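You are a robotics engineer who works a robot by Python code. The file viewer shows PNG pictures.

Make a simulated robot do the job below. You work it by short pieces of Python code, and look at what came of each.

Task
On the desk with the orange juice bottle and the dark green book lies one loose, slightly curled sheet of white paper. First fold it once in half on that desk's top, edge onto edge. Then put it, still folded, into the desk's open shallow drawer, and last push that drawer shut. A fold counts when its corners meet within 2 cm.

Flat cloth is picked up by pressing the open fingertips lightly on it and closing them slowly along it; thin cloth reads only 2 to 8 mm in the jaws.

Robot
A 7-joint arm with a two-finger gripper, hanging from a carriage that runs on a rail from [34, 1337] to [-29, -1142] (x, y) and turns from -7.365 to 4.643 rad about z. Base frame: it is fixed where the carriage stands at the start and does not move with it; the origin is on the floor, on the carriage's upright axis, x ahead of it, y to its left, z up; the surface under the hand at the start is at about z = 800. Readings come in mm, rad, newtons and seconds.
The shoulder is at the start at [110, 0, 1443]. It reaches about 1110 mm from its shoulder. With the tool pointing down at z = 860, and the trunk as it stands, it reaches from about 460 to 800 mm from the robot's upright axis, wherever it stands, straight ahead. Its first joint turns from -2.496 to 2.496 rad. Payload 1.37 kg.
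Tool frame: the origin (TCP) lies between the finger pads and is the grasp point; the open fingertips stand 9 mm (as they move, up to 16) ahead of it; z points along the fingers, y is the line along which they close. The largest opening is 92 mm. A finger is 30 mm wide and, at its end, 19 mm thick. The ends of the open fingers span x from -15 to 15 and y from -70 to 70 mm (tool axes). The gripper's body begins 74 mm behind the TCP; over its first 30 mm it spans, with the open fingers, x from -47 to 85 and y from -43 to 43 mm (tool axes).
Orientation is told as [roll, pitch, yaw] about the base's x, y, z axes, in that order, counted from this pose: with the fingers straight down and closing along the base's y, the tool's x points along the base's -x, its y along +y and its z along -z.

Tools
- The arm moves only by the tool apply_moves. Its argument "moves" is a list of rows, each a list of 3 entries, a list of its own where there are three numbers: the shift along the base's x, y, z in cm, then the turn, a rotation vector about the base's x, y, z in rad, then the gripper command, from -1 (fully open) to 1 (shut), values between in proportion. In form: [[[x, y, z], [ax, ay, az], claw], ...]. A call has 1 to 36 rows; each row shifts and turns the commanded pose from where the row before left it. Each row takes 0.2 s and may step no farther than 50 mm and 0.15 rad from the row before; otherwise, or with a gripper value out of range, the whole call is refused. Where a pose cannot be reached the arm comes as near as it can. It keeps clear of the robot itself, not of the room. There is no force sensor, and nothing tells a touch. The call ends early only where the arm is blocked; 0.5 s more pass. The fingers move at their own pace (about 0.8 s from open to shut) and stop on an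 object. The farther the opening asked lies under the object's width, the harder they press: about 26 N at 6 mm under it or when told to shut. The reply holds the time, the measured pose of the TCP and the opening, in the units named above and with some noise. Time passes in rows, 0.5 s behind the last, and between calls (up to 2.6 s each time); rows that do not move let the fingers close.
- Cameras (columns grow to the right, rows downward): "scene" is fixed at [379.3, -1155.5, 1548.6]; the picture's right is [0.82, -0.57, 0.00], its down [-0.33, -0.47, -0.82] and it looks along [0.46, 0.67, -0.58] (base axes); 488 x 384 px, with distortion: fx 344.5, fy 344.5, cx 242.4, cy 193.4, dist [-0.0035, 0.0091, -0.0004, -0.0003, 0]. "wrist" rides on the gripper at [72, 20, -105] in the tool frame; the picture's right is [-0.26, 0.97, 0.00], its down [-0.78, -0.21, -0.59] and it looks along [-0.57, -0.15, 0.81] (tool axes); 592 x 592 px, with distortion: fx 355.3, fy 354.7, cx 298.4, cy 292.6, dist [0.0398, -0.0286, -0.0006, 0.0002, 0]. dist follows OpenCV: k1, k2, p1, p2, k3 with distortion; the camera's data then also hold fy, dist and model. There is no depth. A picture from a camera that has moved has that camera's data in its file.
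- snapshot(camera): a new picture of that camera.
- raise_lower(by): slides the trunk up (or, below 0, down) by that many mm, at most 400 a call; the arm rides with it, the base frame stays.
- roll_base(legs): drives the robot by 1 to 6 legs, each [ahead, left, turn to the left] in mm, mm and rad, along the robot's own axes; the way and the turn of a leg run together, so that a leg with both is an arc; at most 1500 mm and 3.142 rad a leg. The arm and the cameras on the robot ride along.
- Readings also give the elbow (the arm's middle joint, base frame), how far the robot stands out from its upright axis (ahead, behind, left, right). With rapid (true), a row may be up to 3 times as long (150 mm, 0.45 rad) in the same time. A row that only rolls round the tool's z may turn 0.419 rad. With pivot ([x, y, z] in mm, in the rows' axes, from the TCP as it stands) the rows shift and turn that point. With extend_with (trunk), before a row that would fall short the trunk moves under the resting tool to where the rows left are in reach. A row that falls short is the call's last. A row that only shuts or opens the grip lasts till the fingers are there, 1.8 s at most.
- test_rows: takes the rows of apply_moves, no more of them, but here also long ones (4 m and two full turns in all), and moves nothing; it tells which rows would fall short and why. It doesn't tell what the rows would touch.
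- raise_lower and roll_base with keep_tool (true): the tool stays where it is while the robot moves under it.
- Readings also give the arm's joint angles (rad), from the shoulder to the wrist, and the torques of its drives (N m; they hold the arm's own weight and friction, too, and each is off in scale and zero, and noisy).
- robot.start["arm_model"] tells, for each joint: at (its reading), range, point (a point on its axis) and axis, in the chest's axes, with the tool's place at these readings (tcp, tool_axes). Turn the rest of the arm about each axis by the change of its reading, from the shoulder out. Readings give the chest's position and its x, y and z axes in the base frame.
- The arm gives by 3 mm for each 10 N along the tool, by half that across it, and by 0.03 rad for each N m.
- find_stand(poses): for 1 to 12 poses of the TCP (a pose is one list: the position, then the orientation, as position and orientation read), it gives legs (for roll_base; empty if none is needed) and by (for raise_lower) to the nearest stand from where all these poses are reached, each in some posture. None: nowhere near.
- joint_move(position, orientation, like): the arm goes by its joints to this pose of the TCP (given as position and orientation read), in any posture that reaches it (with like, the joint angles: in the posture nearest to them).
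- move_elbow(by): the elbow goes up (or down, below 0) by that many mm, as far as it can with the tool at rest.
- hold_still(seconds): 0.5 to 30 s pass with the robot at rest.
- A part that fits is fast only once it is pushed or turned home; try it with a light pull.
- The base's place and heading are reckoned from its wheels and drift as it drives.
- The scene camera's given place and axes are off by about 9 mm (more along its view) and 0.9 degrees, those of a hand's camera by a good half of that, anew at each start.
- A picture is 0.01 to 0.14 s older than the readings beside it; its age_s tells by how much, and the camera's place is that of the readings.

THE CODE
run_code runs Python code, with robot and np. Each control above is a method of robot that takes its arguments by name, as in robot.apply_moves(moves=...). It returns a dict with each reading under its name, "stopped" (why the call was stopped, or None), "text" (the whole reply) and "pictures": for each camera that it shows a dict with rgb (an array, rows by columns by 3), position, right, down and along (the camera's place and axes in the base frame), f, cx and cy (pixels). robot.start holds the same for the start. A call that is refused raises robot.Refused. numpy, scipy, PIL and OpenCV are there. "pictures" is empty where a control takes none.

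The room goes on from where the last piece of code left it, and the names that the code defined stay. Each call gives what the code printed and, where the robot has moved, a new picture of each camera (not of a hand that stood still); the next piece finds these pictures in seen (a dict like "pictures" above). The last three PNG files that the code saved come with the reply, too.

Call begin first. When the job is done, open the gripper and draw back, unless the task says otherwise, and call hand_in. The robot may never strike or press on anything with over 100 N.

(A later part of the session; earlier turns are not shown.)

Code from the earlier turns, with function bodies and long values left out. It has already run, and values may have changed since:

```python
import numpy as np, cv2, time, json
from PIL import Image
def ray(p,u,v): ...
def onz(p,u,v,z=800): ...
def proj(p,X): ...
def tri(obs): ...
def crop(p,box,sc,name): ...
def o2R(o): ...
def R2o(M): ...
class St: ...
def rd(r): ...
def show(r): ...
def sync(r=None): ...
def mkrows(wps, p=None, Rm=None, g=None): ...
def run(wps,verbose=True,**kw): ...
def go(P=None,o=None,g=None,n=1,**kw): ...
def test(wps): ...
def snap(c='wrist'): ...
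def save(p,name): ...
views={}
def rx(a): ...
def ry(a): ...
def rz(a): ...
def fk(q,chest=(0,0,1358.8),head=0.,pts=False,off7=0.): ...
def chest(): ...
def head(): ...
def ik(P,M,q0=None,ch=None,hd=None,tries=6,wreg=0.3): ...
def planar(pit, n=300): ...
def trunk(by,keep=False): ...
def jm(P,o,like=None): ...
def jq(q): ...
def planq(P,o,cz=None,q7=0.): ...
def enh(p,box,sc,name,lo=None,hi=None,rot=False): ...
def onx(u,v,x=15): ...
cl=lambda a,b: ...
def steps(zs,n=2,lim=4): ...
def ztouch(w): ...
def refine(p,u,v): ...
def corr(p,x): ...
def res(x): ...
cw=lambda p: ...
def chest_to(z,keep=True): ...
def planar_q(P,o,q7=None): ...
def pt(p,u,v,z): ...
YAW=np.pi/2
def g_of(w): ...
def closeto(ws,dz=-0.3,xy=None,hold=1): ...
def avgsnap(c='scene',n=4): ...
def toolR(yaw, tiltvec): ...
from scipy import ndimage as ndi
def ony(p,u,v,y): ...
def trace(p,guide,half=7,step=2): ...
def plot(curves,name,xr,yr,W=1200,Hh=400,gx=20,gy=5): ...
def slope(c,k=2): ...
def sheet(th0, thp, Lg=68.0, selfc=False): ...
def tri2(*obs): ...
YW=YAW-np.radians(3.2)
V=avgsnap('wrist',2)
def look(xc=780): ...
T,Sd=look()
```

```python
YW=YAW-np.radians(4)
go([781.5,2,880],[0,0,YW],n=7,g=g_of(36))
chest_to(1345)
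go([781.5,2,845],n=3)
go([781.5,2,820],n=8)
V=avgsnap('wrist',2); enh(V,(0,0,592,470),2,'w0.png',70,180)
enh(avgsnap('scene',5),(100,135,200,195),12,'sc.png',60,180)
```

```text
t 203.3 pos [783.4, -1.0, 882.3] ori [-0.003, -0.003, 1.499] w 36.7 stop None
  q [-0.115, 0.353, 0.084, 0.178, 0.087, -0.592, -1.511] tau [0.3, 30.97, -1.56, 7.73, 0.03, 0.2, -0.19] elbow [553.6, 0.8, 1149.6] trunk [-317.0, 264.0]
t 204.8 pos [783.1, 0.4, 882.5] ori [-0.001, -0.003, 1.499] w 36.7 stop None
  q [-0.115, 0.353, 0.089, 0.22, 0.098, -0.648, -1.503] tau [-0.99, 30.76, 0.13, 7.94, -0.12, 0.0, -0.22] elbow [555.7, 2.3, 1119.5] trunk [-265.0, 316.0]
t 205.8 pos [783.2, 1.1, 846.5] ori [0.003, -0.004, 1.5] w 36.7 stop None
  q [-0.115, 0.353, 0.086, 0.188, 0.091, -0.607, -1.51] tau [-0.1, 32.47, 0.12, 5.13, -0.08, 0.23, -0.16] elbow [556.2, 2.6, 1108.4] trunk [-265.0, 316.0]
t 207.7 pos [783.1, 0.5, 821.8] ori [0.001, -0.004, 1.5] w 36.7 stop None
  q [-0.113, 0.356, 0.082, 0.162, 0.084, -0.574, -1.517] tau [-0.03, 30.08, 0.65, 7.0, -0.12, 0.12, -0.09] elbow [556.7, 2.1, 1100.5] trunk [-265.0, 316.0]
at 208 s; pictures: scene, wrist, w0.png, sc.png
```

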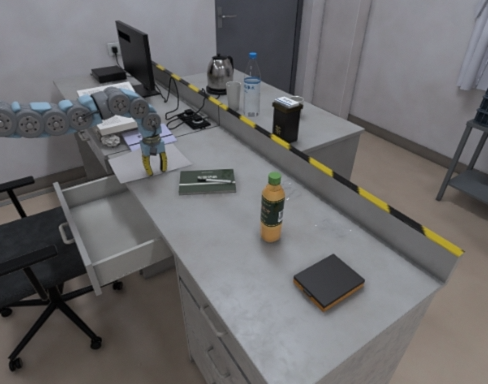

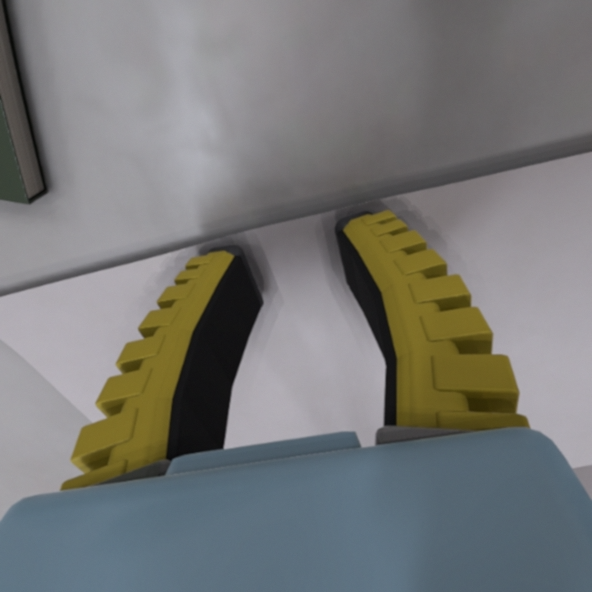

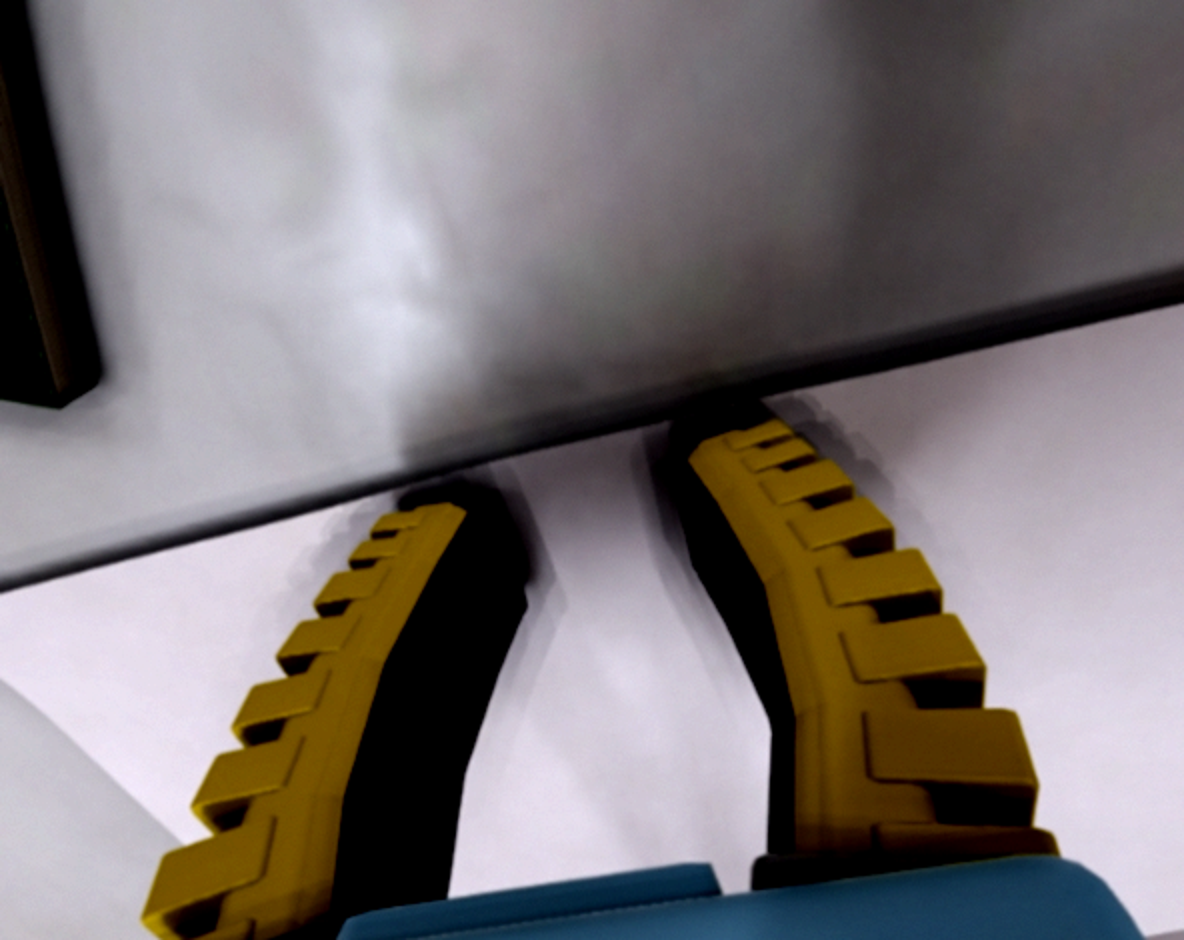

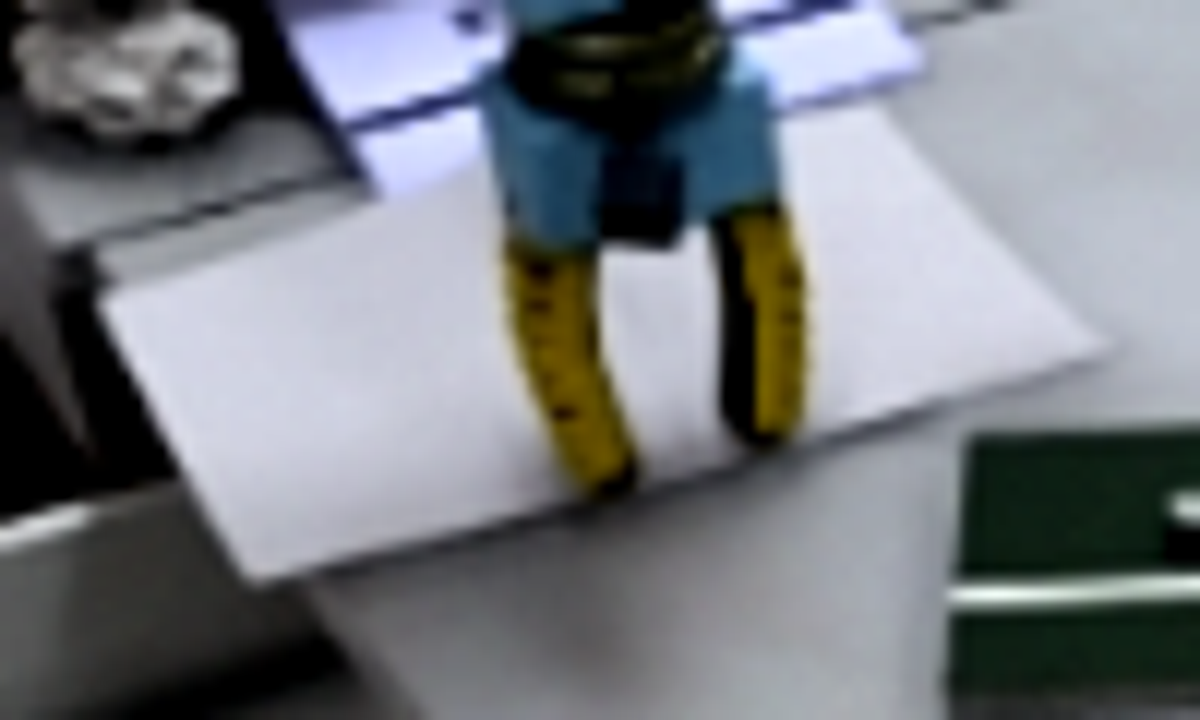

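```python
go([780.5,2,ztouch(36)-2.0],n=4)
closeto([32,28],dz=-2.0)
V=avgsnap('wrist',2); enh(V,(0,0,592,470),2,'w0.png',70,180)
enh(avgsnap('scene',5),(100,135,200,195),12,'sc.png',60,180)
```

```text
t 209.1 pos [783.3, 0.1, 815.3] ori [-0.003, -0.004, 1.499] w 36.7 stop None
  q [-0.113, 0.356, 0.08, 0.157, 0.082, -0.567, -1.517] tau [-1.13, 17.79, -1.2, -0.22, -0.18, 0.63, -0.11] elbow [557.1, 1.9, 1098.8] trunk [-265.0, 316.0]
t 210.7 pos [783.1, 0.5, 814.9] ori [-0.003, -0.004, 1.499] w 28.5 stop None
  q [-0.113, 0.356, 0.08, 0.157, 0.082, -0.567, -1.515] tau [-0.28, 19.28, -0.17, 0.11, -0.08, 0.27, -0.16] elbow [557.9, 5.2, 1099.8] trunk [-265.0, 316.0]
at 211 s; pictures: scene, wrist, w0.png, sc.png
```

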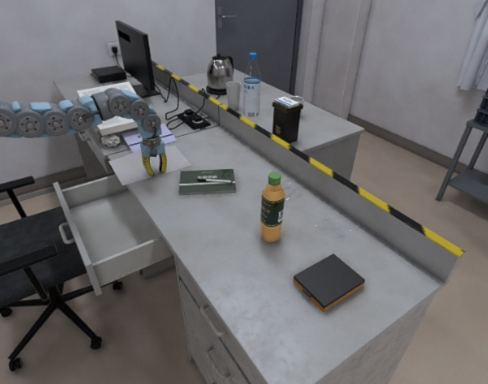

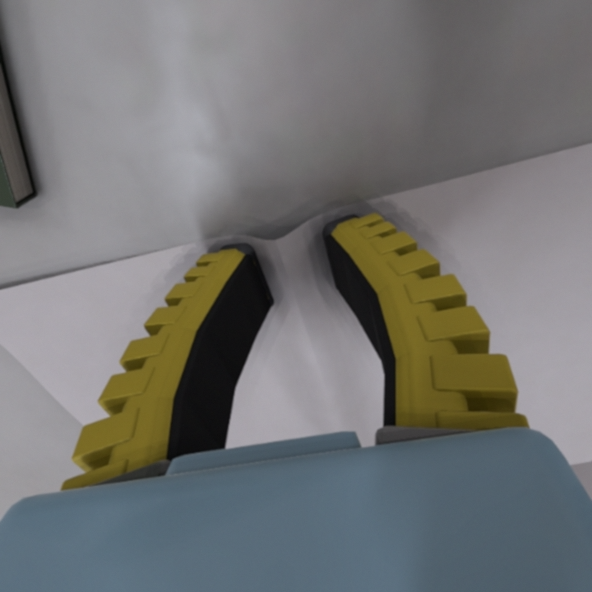

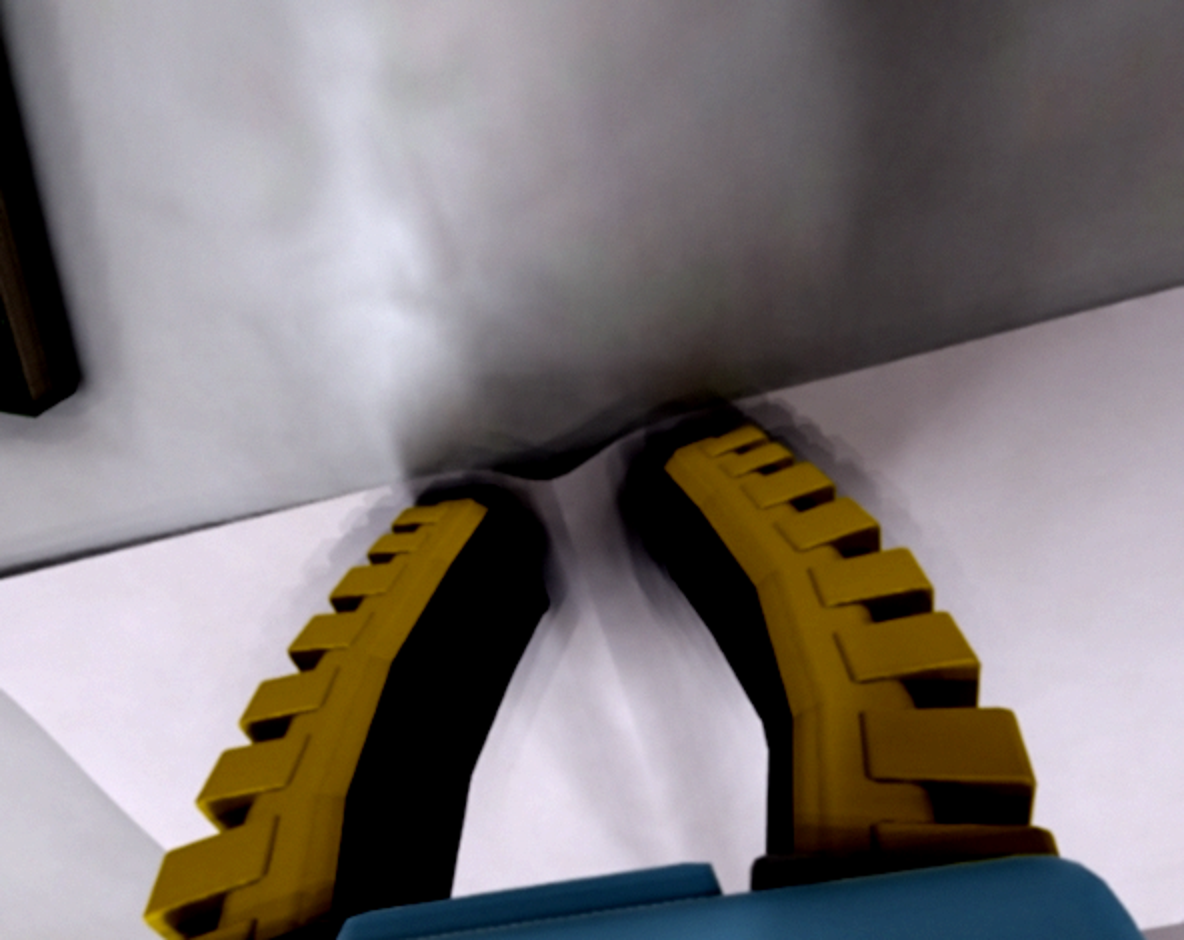

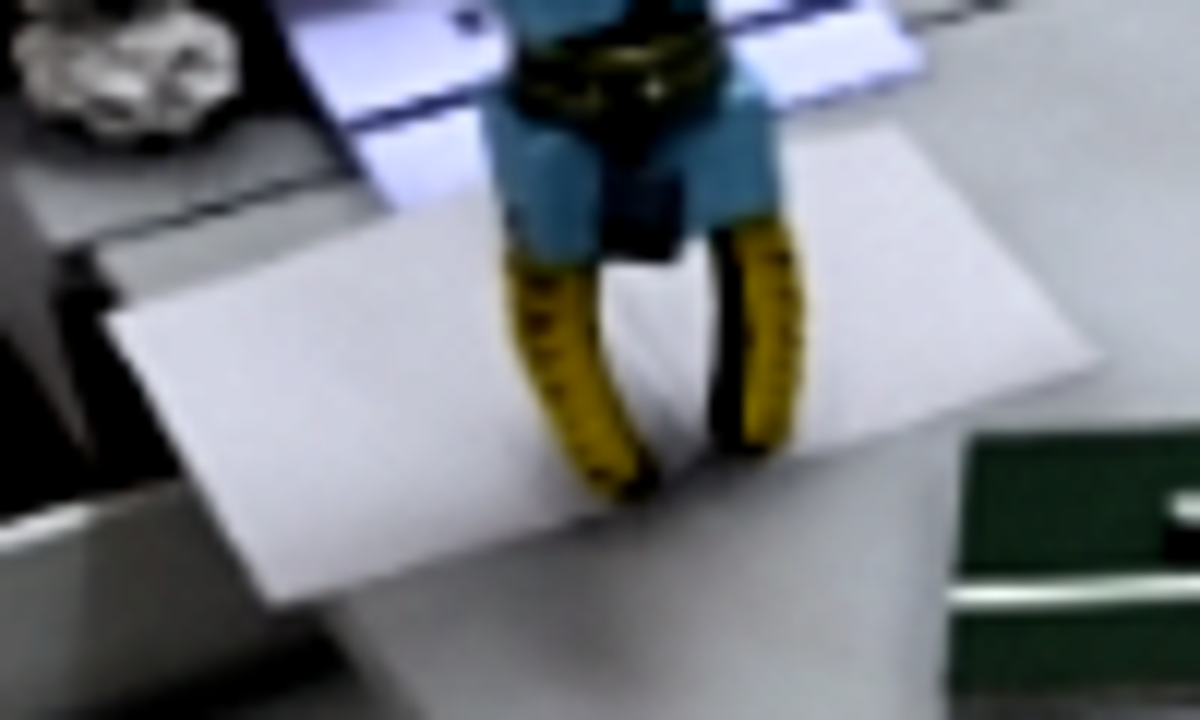

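```python
Vc=cw(V);print([onz(Vc,272,239,z).round(1) for z in (808,812,816)], onz(Vc,0,345,801),onz(Vc,78,425,801),onz(Vc,0,289,801),onz(Vc,591,143,801))
closeto([24.5,21,17.5],dz=-2.0)
V=avgsnap('wrist',2); enh(V,(0,0,592,470),2,'w0.png',70,180)
enh(avgsnap('scene',5),(100,135,200,195),12,'sc.png',60,180)
```

```text
[array([786.5, -16.4, 808. ]), array([785.5, -18.3, 812. ]), array([784.5, -20.1, 816. ])] [928.48   -2.932 801.   ] [936.434  61.355 801.   ] [903.207 -28.191 801.   ] [678.452 -11.271 801.   ]
t 212.7 pos [783.6, 0.4, 814.7] ori [-0.001, -0.004, 1.499] w 16.4 stop None
  q [-0.113, 0.358, 0.08, 0.155, 0.08, -0.565, -1.517] tau [-0.27, 25.57, 0.16, 3.24, -0.1, -0.37, -0.21] elbow [558.5, 2.8, 1098.8] trunk [-265.0, 316.0]
at 213 s; pictures: scene, wrist, w0.png, sc.png
```

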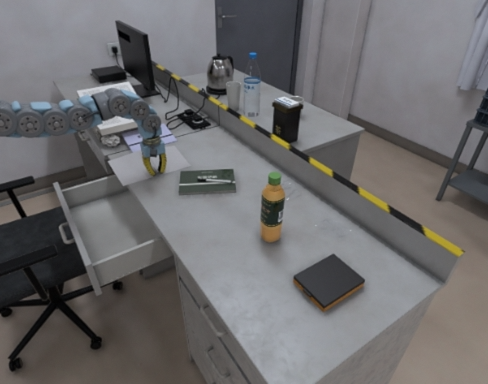

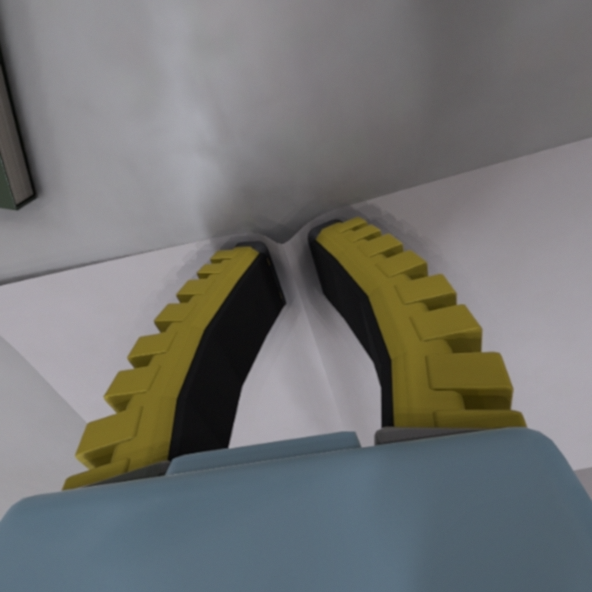

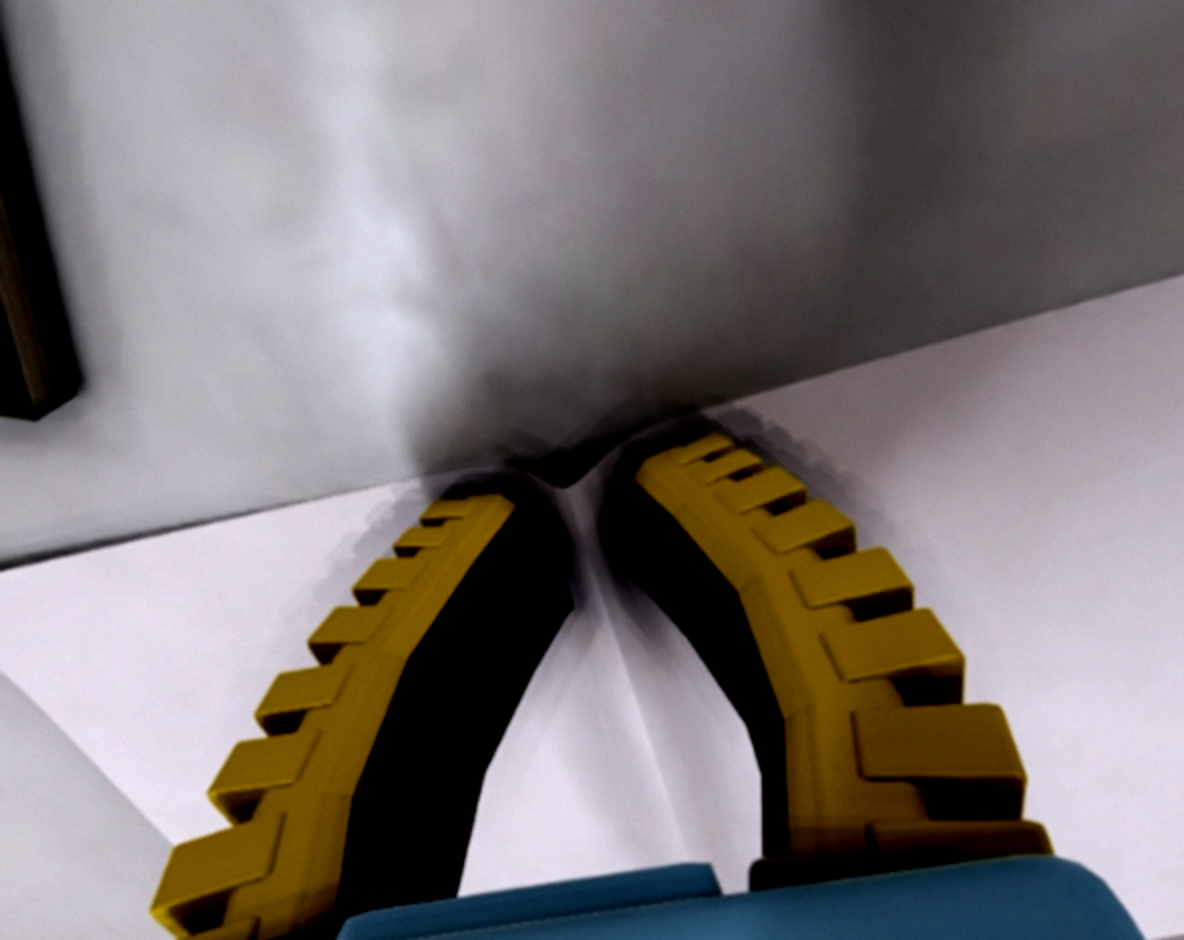

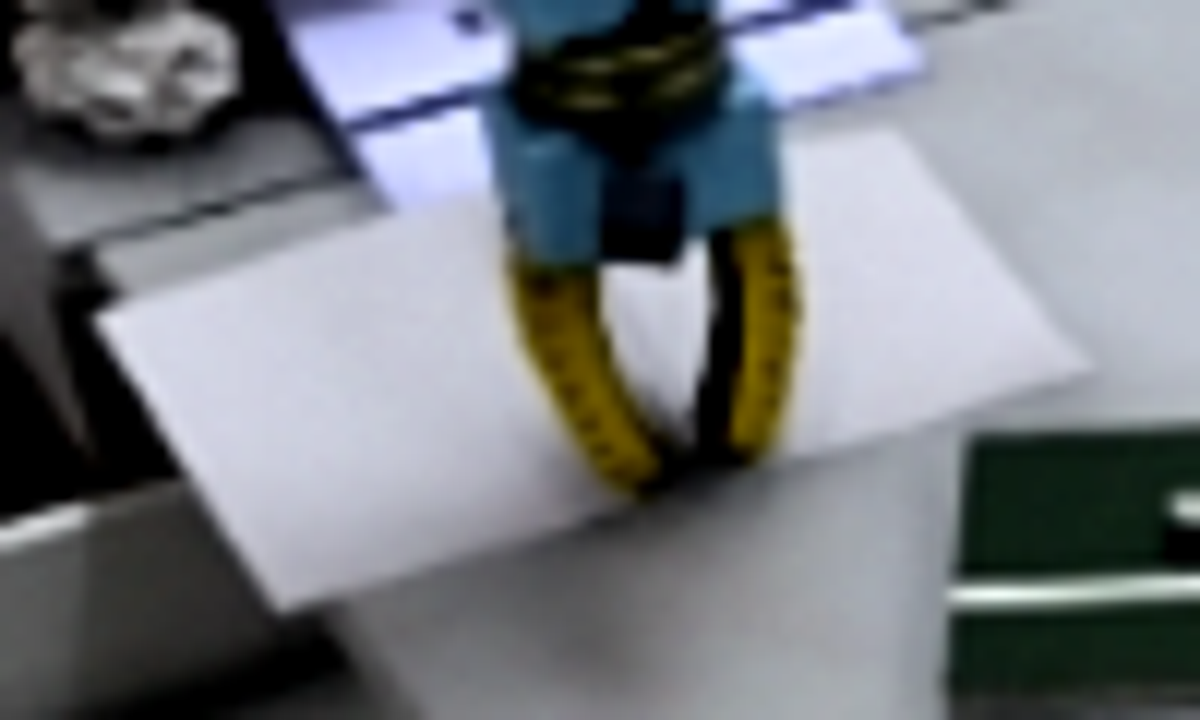

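```python
closeto([13],dz=-2.0,hold=2)
V=avgsnap('wrist',2); enh(V,(0,0,592,470),2,'w1.png',70,180)
run([([781,2,820],None,None,2),([781,2,832],None,g_of(30),3),([781,2,870],None,g_of(60),4)])
T,Sd=look()
```

```text
t 213.7 pos [783.4, 1.7, 815.0] ori [-0.001, -0.004, 1.499] w 12.5 stop None
  q [-0.113, 0.356, 0.08, 0.157, 0.08, -0.565, -1.515] tau [-0.18, 26.06, -0.8, 5.1, -0.09, -0.11, -0.18] elbow [554.7, 3.2, 1098.4] trunk [-265.0, 316.0]
t 216.0 pos [782.9, -0.1, 871.4] ori [-0.002, 0.0, 1.497] w 60.6 stop None
  q [-0.11, 0.349, 0.084, 0.216, 0.089, -0.639, -1.504] tau [-0.1, 31.03, 0.28, 8.53, -0.28, 0.11, -0.23] elbow [556.0, 0.2, 1115.2] trunk [-265.0, 316.0]
drift [ 2.6 -2.7  1.9]
t 218.6 pos [782.6, 37.3, 886.9] ori [0.0, -0.004, 1.57] w 91.6 stop None
  q [-0.154, 0.353, 0.072, 0.182, 0.075, -0.597, -1.524] tau [-0.12, 29.71, 0.53, 3.49, -0.1, 0.05, -0.11] elbow [555.8, 27.3, 1155.4] trunk [-316.0, 265.0]
at 222 s; pictures: scene, wrist, w1.png, w0.png, w.png
```

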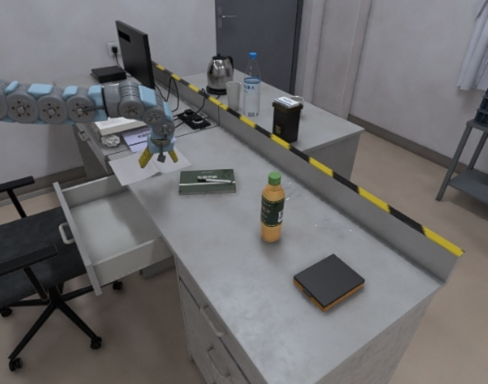

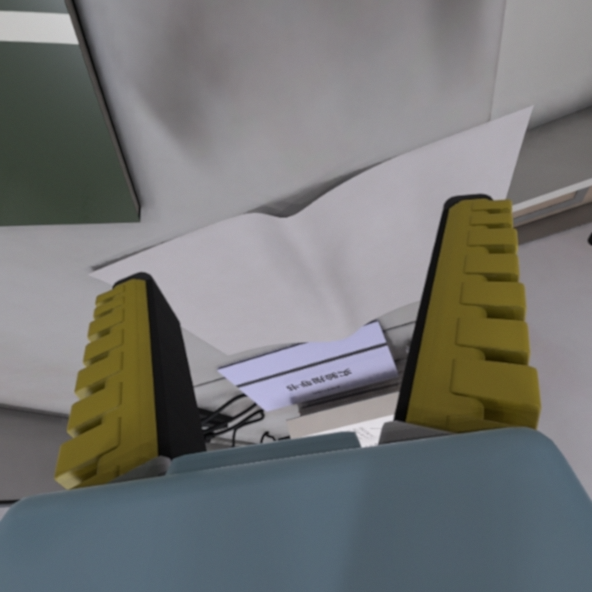

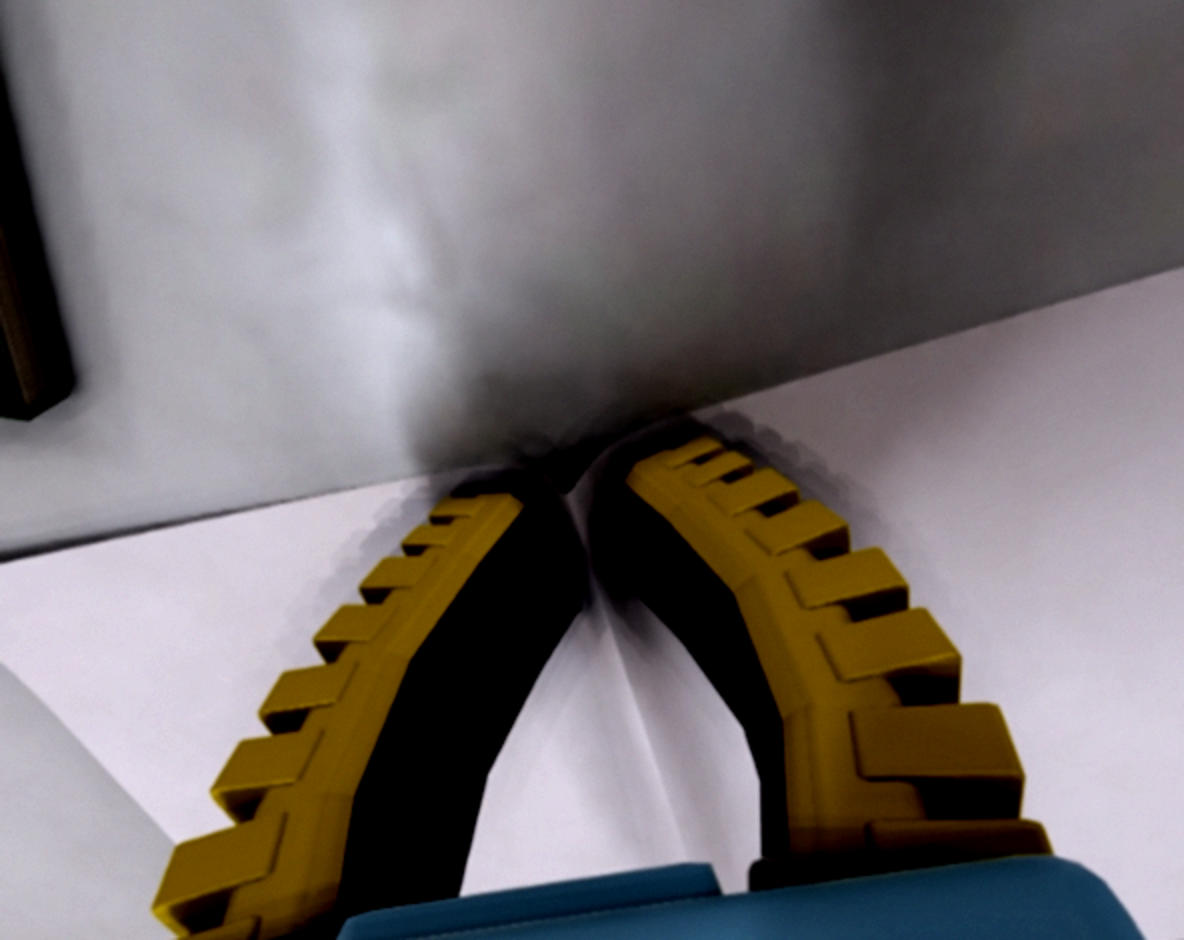

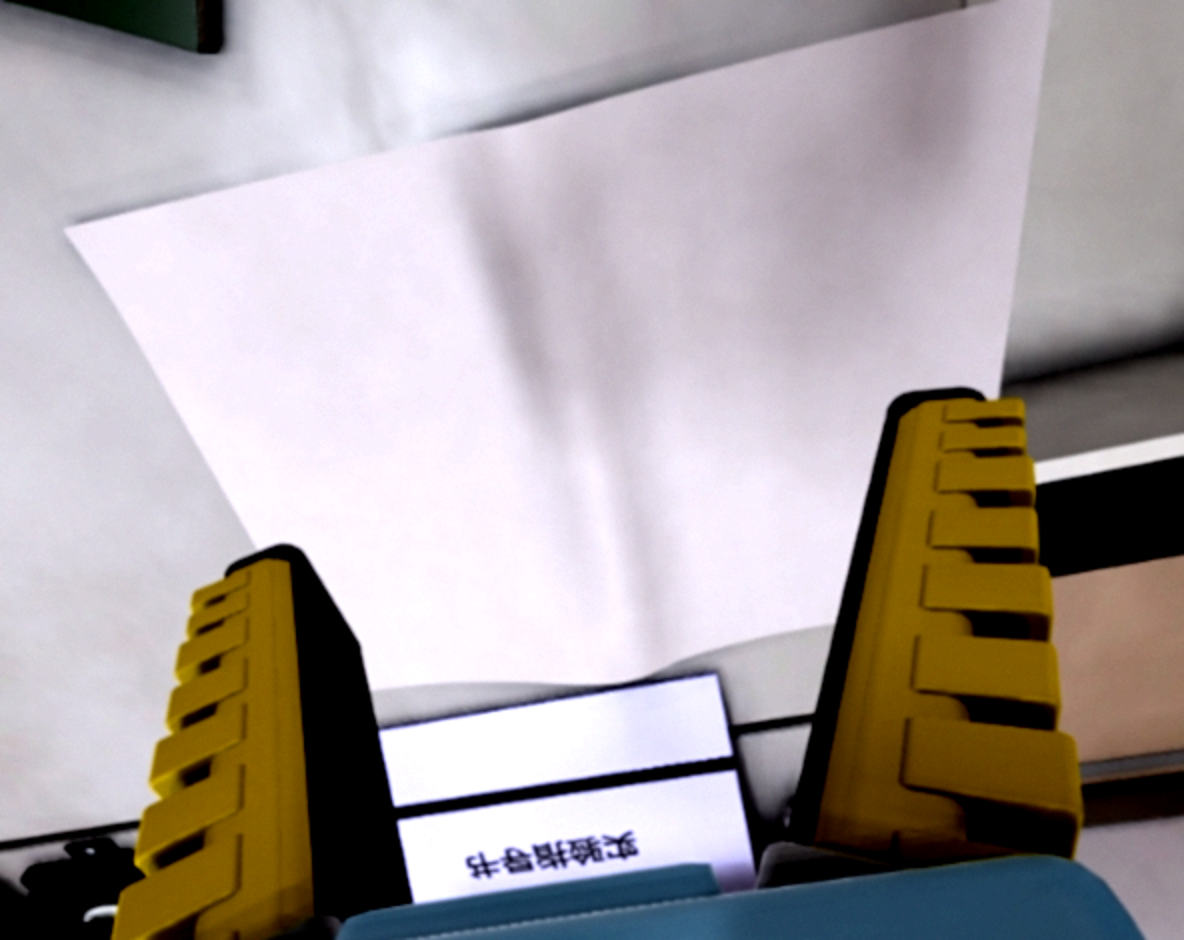

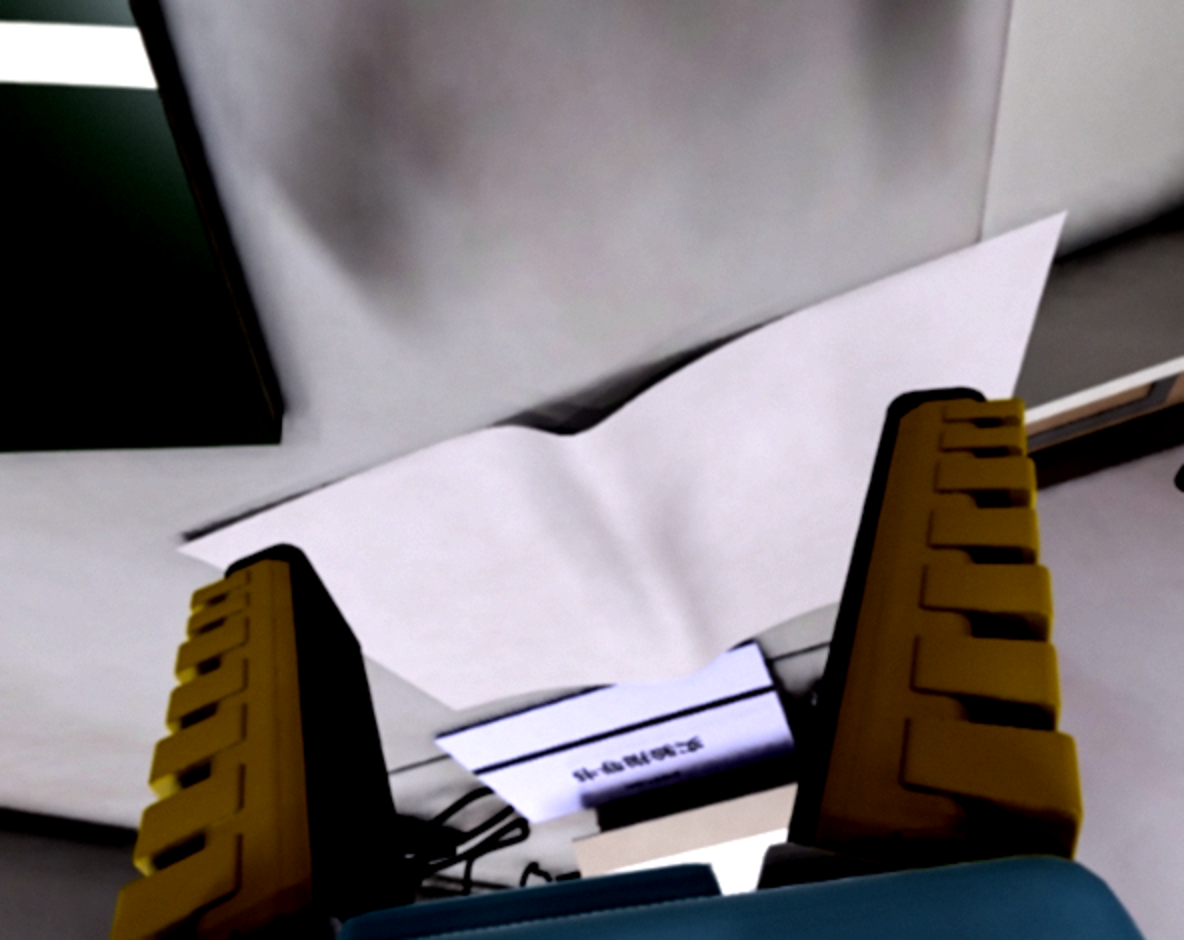

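```python
f1,_=tri2((T,32,114),(Sd,88,274)); print('far -y',f1,_)
n1=onz(Sd,533.5,105.5,800);print('near -y',n1)
print('apex -y',tri([(T,256,62),(Sd,287,217)]),'apex +y',tri([(T,313,341),(Sd,338,340)]),[onz(T,313,341,z) for z in (815,820)],[onz(Sd,338,340,z) for z in (815,820)])
print('far +y',onz(Sd,228,355,801))
print('edge top',[onz(T,u/2,v/2,z).round(1) for u,v,z in [(400,150,801),(700,70,801),(990,0,800),(1050,0,800),(1002,390,800)]])
def onplane(p,u,v,a,b):
    n=np.cross(b-a,[0,0,1.]);o,d=ray(p,u,v);return o+d*(n@(a-o))/(n@d)
tz=trace(Sd,[(92,273),(160,244),(245,213),(270,215),(287,217),(330,191),(380,162),(532,106)])
c=np.array([onplane(Sd,u,v,n1,f1) for u,v in tz])
Image.fromarray(np.vstack([plot([c[:,::2]],None,(620,940),(790,825)),plot([slope(c)],None,(620,940),(-45,45))])).save('pl.png')
```

```text
far -y [926.8 -28.7 805.8] [0.8, 0.8]
near -y [637.873  -7.307 800.   ]
apex -y (array([784.287, -18.55 , 816.722]), [0.8, 0.8]) apex +y (array([806.619, 187.12 , 821.422]), [4.5, 4.5]) [array([803.403, 193.783, 815.   ]), array([802.415, 189.06 , 820.   ])] [array([814.179, 203.259, 815.   ]), array([811.82, 190.44, 820.  ])]
far +y [943.071 179.31  801.   ]
edge top [array([819.2, -20.4, 801. ]), array([730.6, -16.1, 801. ]), array([653., -11., 800.]), array([637.4,  -7. , 800. ]), array([643.3, 103.1, 800. ])]
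at 222 s; pictures: pl.png
```

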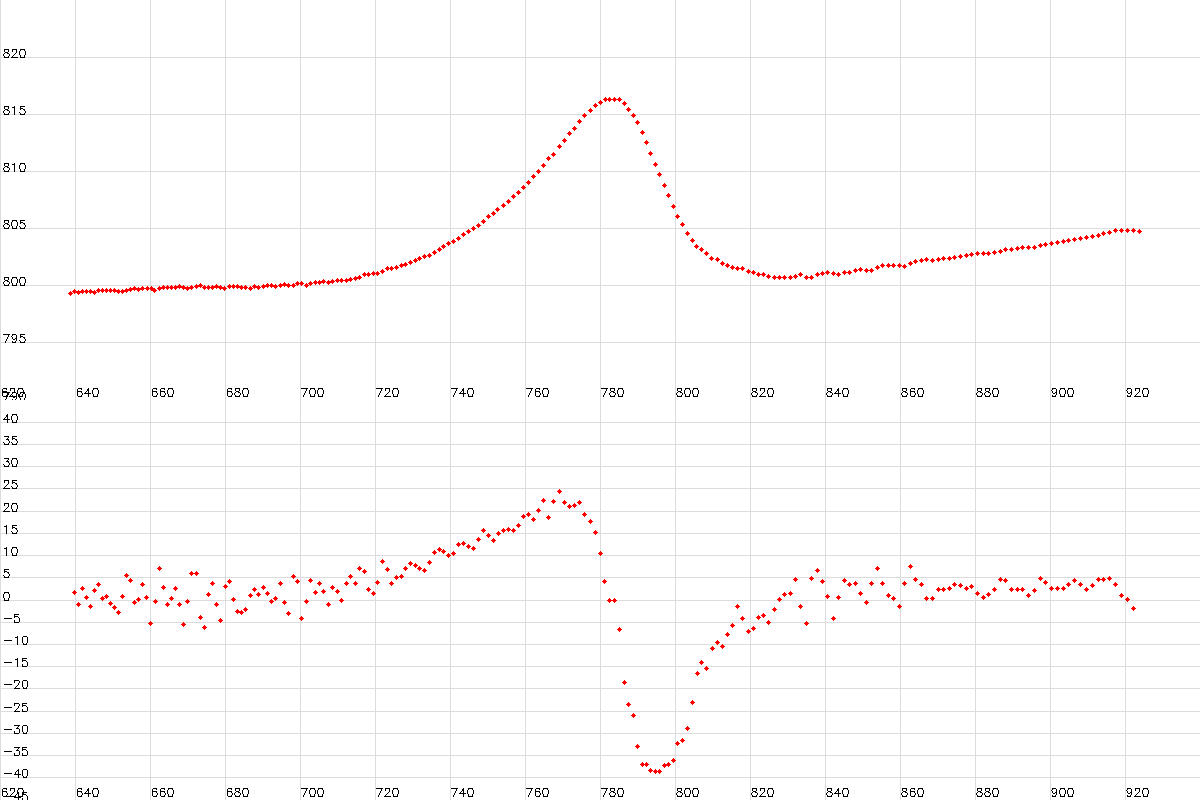

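```python
go([790,110,885],toolR(YAW-0.07,[0.3,0,0]),n=8)
V=avgsnap('wrist',4); enh(V,(0,0,592,470),2,'w0.png',90,190)
Vc=cw(V)
```

```text
t 223.9 pos [790.4, 110.2, 886.5] ori [0.019, -0.298, 1.498] w 91.6 stop None
  q [-0.007, 0.37, -0.014, 0.145, 0.284, -0.557, -1.436] tau [0.31, 31.25, -2.05, 7.18, 0.49, 0.16, -0.2] elbow [564.0, 13.0, 1155.8] trunk [-316.0, 265.0]
at 224 s; pictures: scene, wrist, w0.png
```

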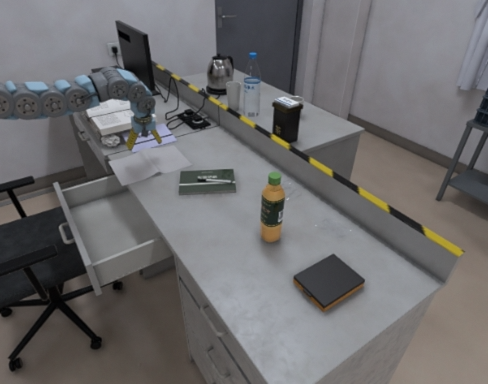

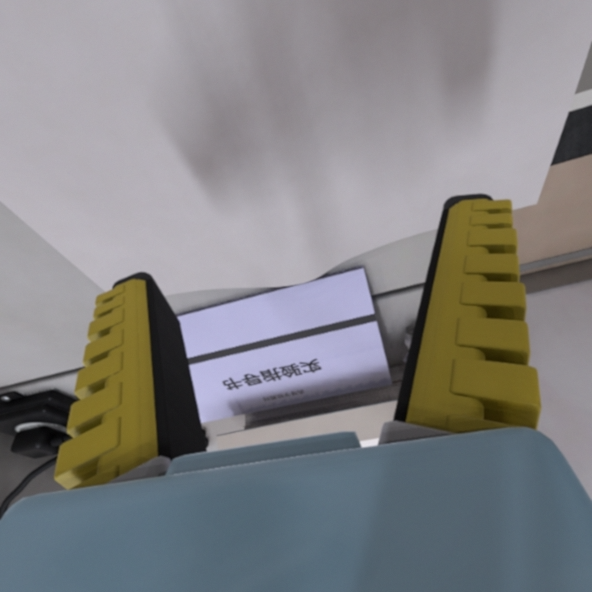

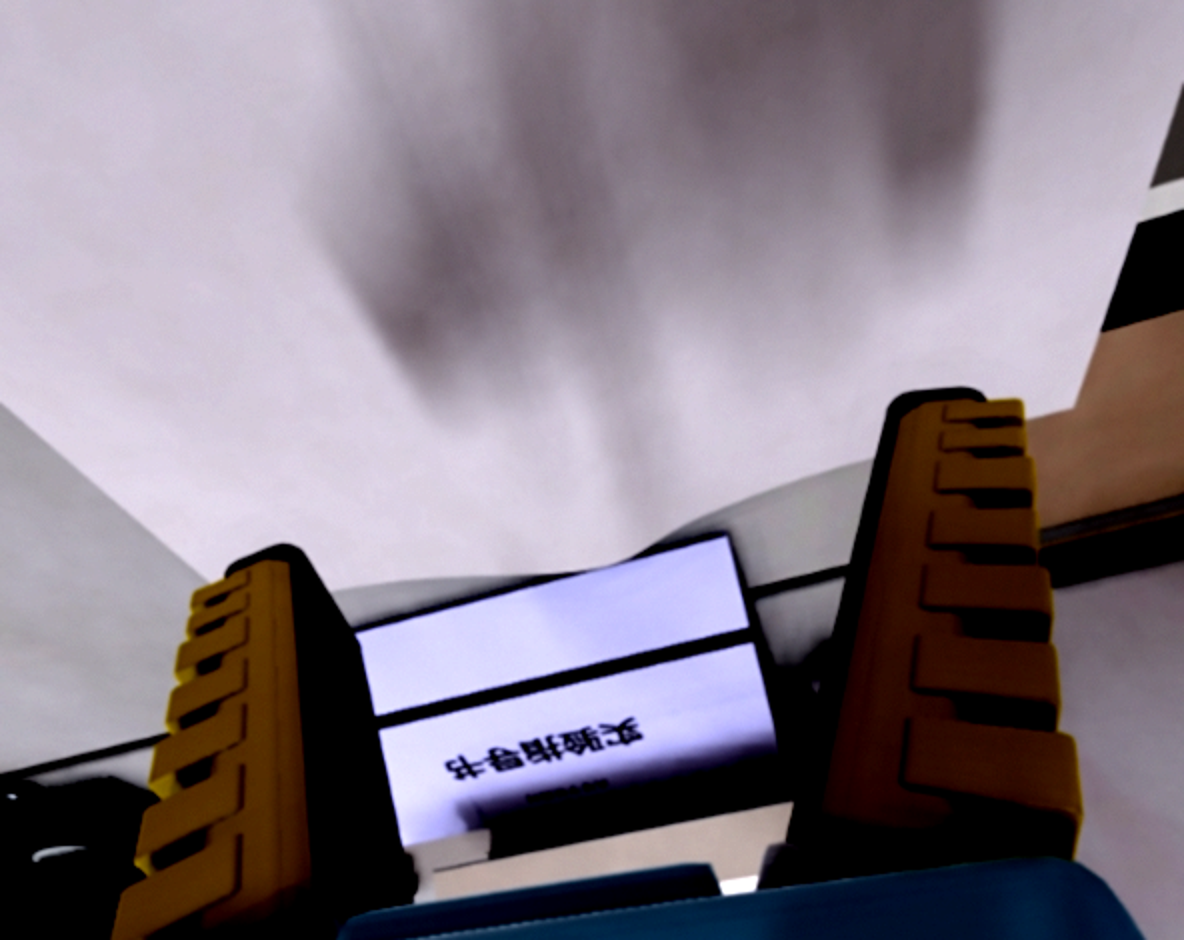

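```python
n2=onz(Vc,537,204,800.5);f2=onz(Sd,228,355,801);print(n2,f2)
def trace2(p,guide,half=4,step=2,sgn=-1):
    g=ndi.gaussian_filter(p['rgb'].astype(float)[:,:,0],0.7); gy=sgn*np.gradient(g,axis=0)
    gu,gv=np.array(guide,float).T; out=[]
    for u in np.arange(int(gu.min())+1,int(gu.max()),step):
        v0=int(round(np.interp(u,gu,gv))); lo=max(v0-half,1); seg=gy[lo:v0+half+1,u]; i=np.argmax(seg)
        if 0<i<len(seg)-1: i=i+0.5*(seg[i-1]-seg[i+1])/(seg[i-1]-2*seg[i]+seg[i+1])
        out.append((u,lo+i))
    return np.array(out)
tz=trace2(Vc,[(168,295),(220,288),(280,286),(305,283),(322,275),(345,260),(385,243),(435,229)])
c=np.array([onplane(Vc,u,v,n2,f2) for u,v in tz])
Image.fromarray(np.vstack([plot([c[:,::2]],None,(640,960),(790,825)),plot([slope(c,3)],None,(640,960),(-45,45))])).save('pl.png')
```

```text
[651.283 201.142 800.5  ] [943.071 179.31  801.   ]
at 224 s; pictures: pl.png
```

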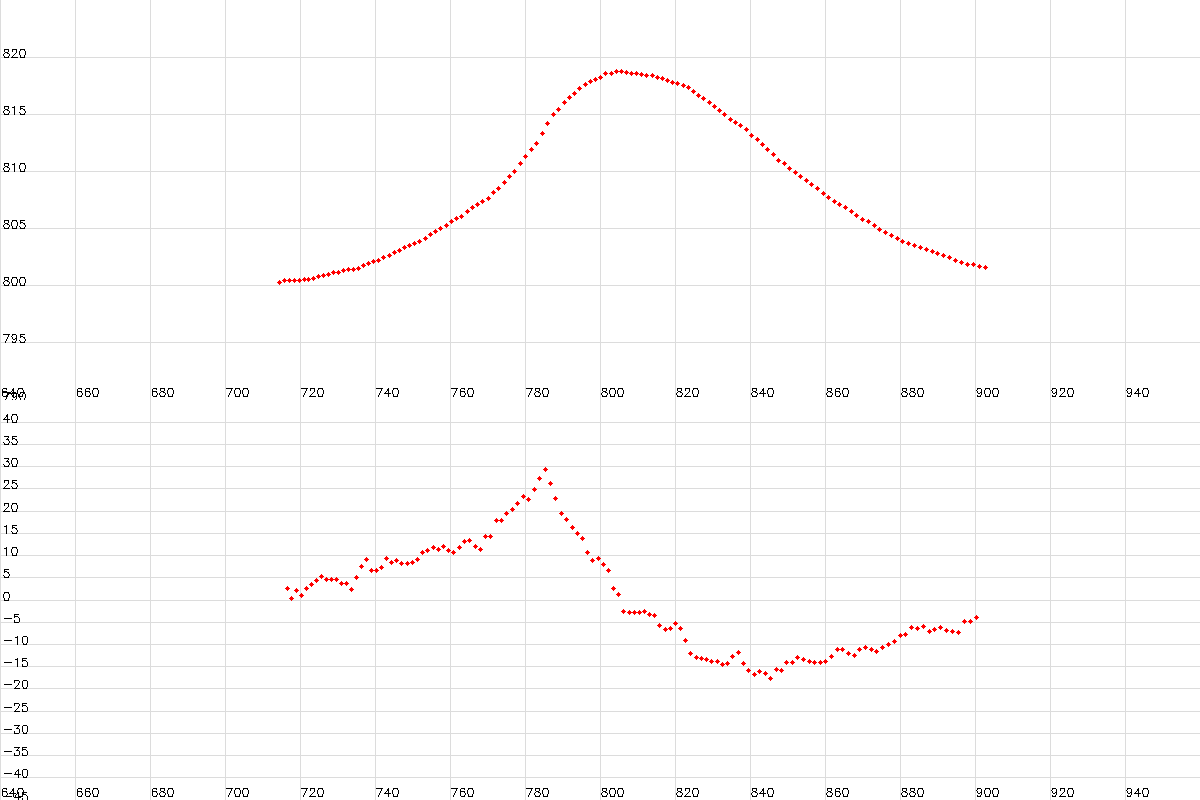

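```python
YW=YAW-np.radians(4.2)
go([795,120,880],[0,0,YW],n=5,g=g_of(42))
chest_to(1300)
go([796,173,860],n=5)
chest_to(1270)
go([795,173,835],n=3)
run([([795,173,826],None,None,2),([795,173,820],None,g_of(38),1),([795,173,814],None,None,1),([795,173,814],None,g_of(34),1),(None,None,None,1)])
closeto([30,26],dz=-1.8)
V=avgsnap('wrist',2); enh(V,(0,0,592,470),2,'w0.png',70,180)
```

```text
t 225.4 pos [792.8, 120.4, 881.6] ori [0.0, 0.0, 1.5] w 42.9 stop None
  q [-0.176, 0.415, 0.002, 0.08, 0.0, -0.522, -1.326] tau [-0.95, 35.02, -1.49, 6.8, -0.16, 0.39, -0.16] elbow [575.8, 84.7, 1189.9] trunk [-316.0, 265.0]
t 227.5 pos [794.9, 119.9, 881.5] ori [0.0, 0.0, 1.5] w 42.9 stop None
  q [-0.209, 0.4, 0.026, 0.188, 0.021, -0.651, -1.332] tau [-0.73, 31.0, -1.55, 8.05, -0.11, -0.02, -0.21] elbow [572.2, 81.1, 1119.1] trunk [-219.0, 362.0]
t 229.0 pos [795.1, 173.0, 862.4] ori [0.003, 0.001, 1.497] w 42.9 stop None
  q [-0.246, 0.429, 0.0, 0.122, -0.002, -0.593, -1.25] tau [0.02, 32.71, -1.92, 5.07, -0.08, 0.22, -0.19] elbow [574.4, 119.6, 1132.6] trunk [-219.0, 362.0]
t 230.2 pos [796.8, 173.9, 863.4] ori [-0.001, 0.0, 1.499] w 42.9 stop None
  q [-0.232, 0.431, -0.012, 0.15, -0.007, -0.63, -1.246] tau [0.02, 31.04, -1.71, 8.15, -0.14, -0.14, -0.2] elbow [572.7, 114.7, 1109.8] trunk [-187.0, 394.0]
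t 231.2 pos [794.5, 172.3, 836.9] ori [0.004, 0.001, 1.5] w 42.9 stop None
  q [-0.23, 0.428, -0.012, 0.133, -0.007, -0.606, -1.246] tau [-0.77, 32.49, -1.48, 5.26, -0.09, 0.08, -0.28] elbow [573.7, 115.7, 1102.3] trunk [-187.0, 394.0]
t 233.1 pos [795.0, 171.5, 817.0] ori [0.002, 0.001, 1.5] w 32.8 stop None
  q [-0.227, 0.428, -0.014, 0.113, -0.007, -0.579, -1.248] tau [0.12, 26.2, -0.11, 3.46, -0.22, -0.51, -0.21] elbow [574.2, 115.4, 1092.7] trunk [-187.0, 394.0]
t 234.7 pos [794.7, 171.9, 816.6] ori [-0.001, 0.001, 1.5] w 25.3 stop None
  q [-0.229, 0.428, -0.014, 0.113, -0.009, -0.579, -1.246] tau [-0.71, 25.98, -1.74, 3.58, -0.02, -0.5, -0.17] elbow [572.7, 116.8, 1092.3] trunk [-187.0, 394.0]
at 235 s; pictures: scene, wrist, w0.png
```

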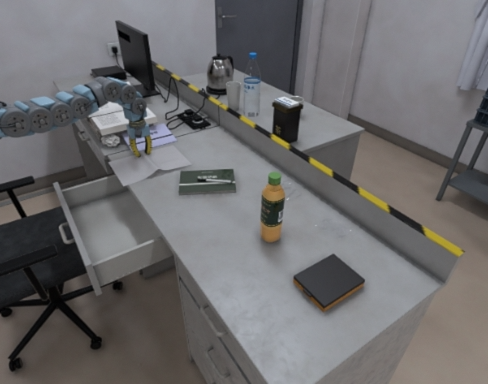

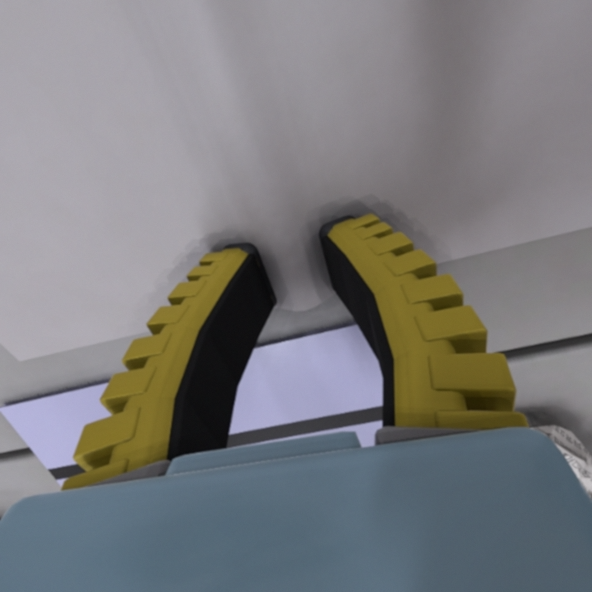

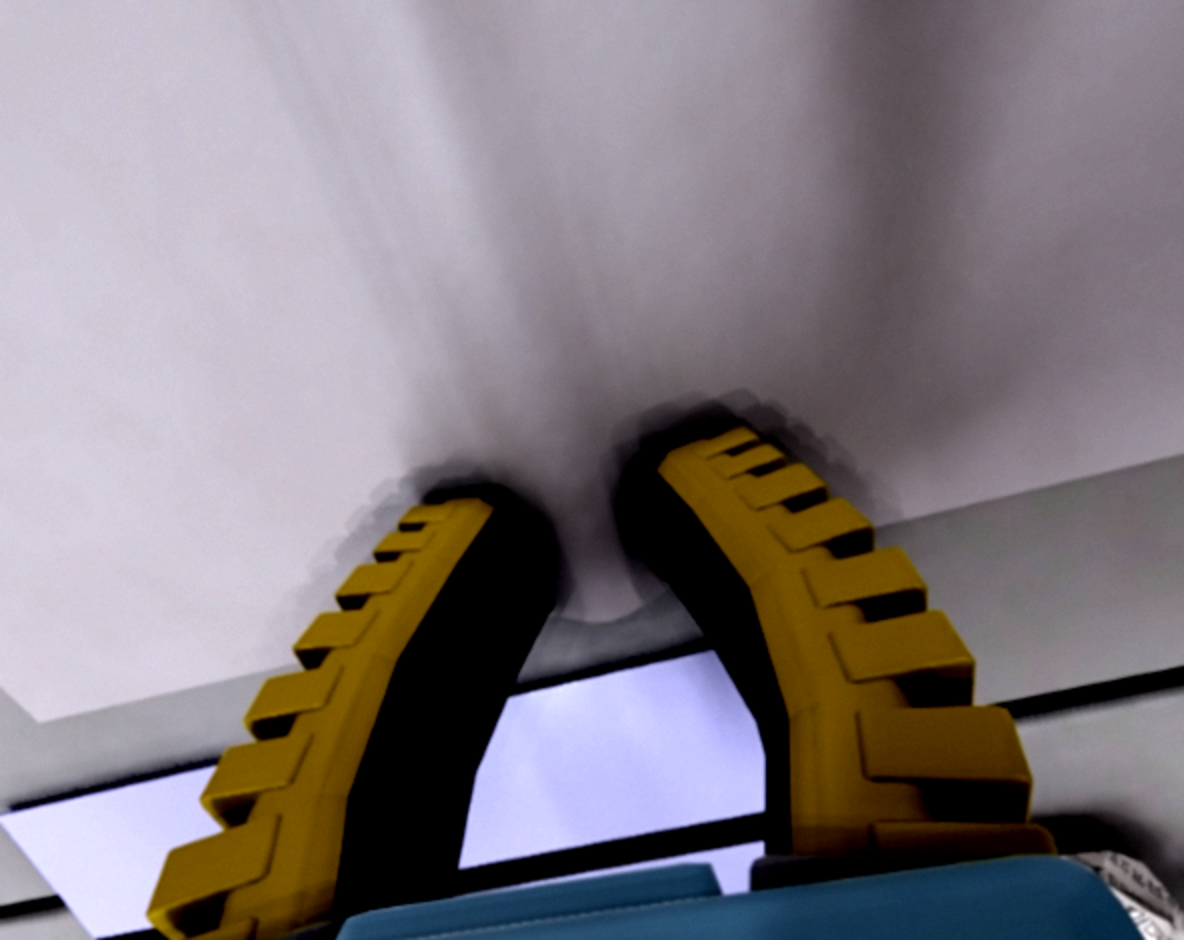

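```python
Vc=cw(V);print(onz(Vc,20,360,801),[onz(Vc,303,311,z).round(1) for z in (806,809,812)])
closeto([22,18,14],dz=-2.2)
V=avgsnap('wrist',2); enh(V,(0,0,592,470),2,'w0.png',70,180)
enh(avgsnap('scene',5),(100,135,200,195),12,'sc.png',60,180)
```

```text
[938.081 179.987 801.   ] [array([798.5, 192.5, 806. ]), array([797.8, 190.2, 809. ]), array([797.1, 187.9, 812. ])]
t 236.7 pos [795.0, 172.1, 815.3] ori [-0.001, 0.001, 1.5] w 12.3 stop None
  q [-0.229, 0.429, -0.014, 0.11, -0.009, -0.576, -1.246] tau [-0.76, 29.8, -1.5, 6.28, -0.19, -0.2, -0.2] elbow [574.6, 114.6, 1093.1] trunk [-187.0, 394.0]
at 237 s; pictures: scene, wrist, w0.png, sc.png
```

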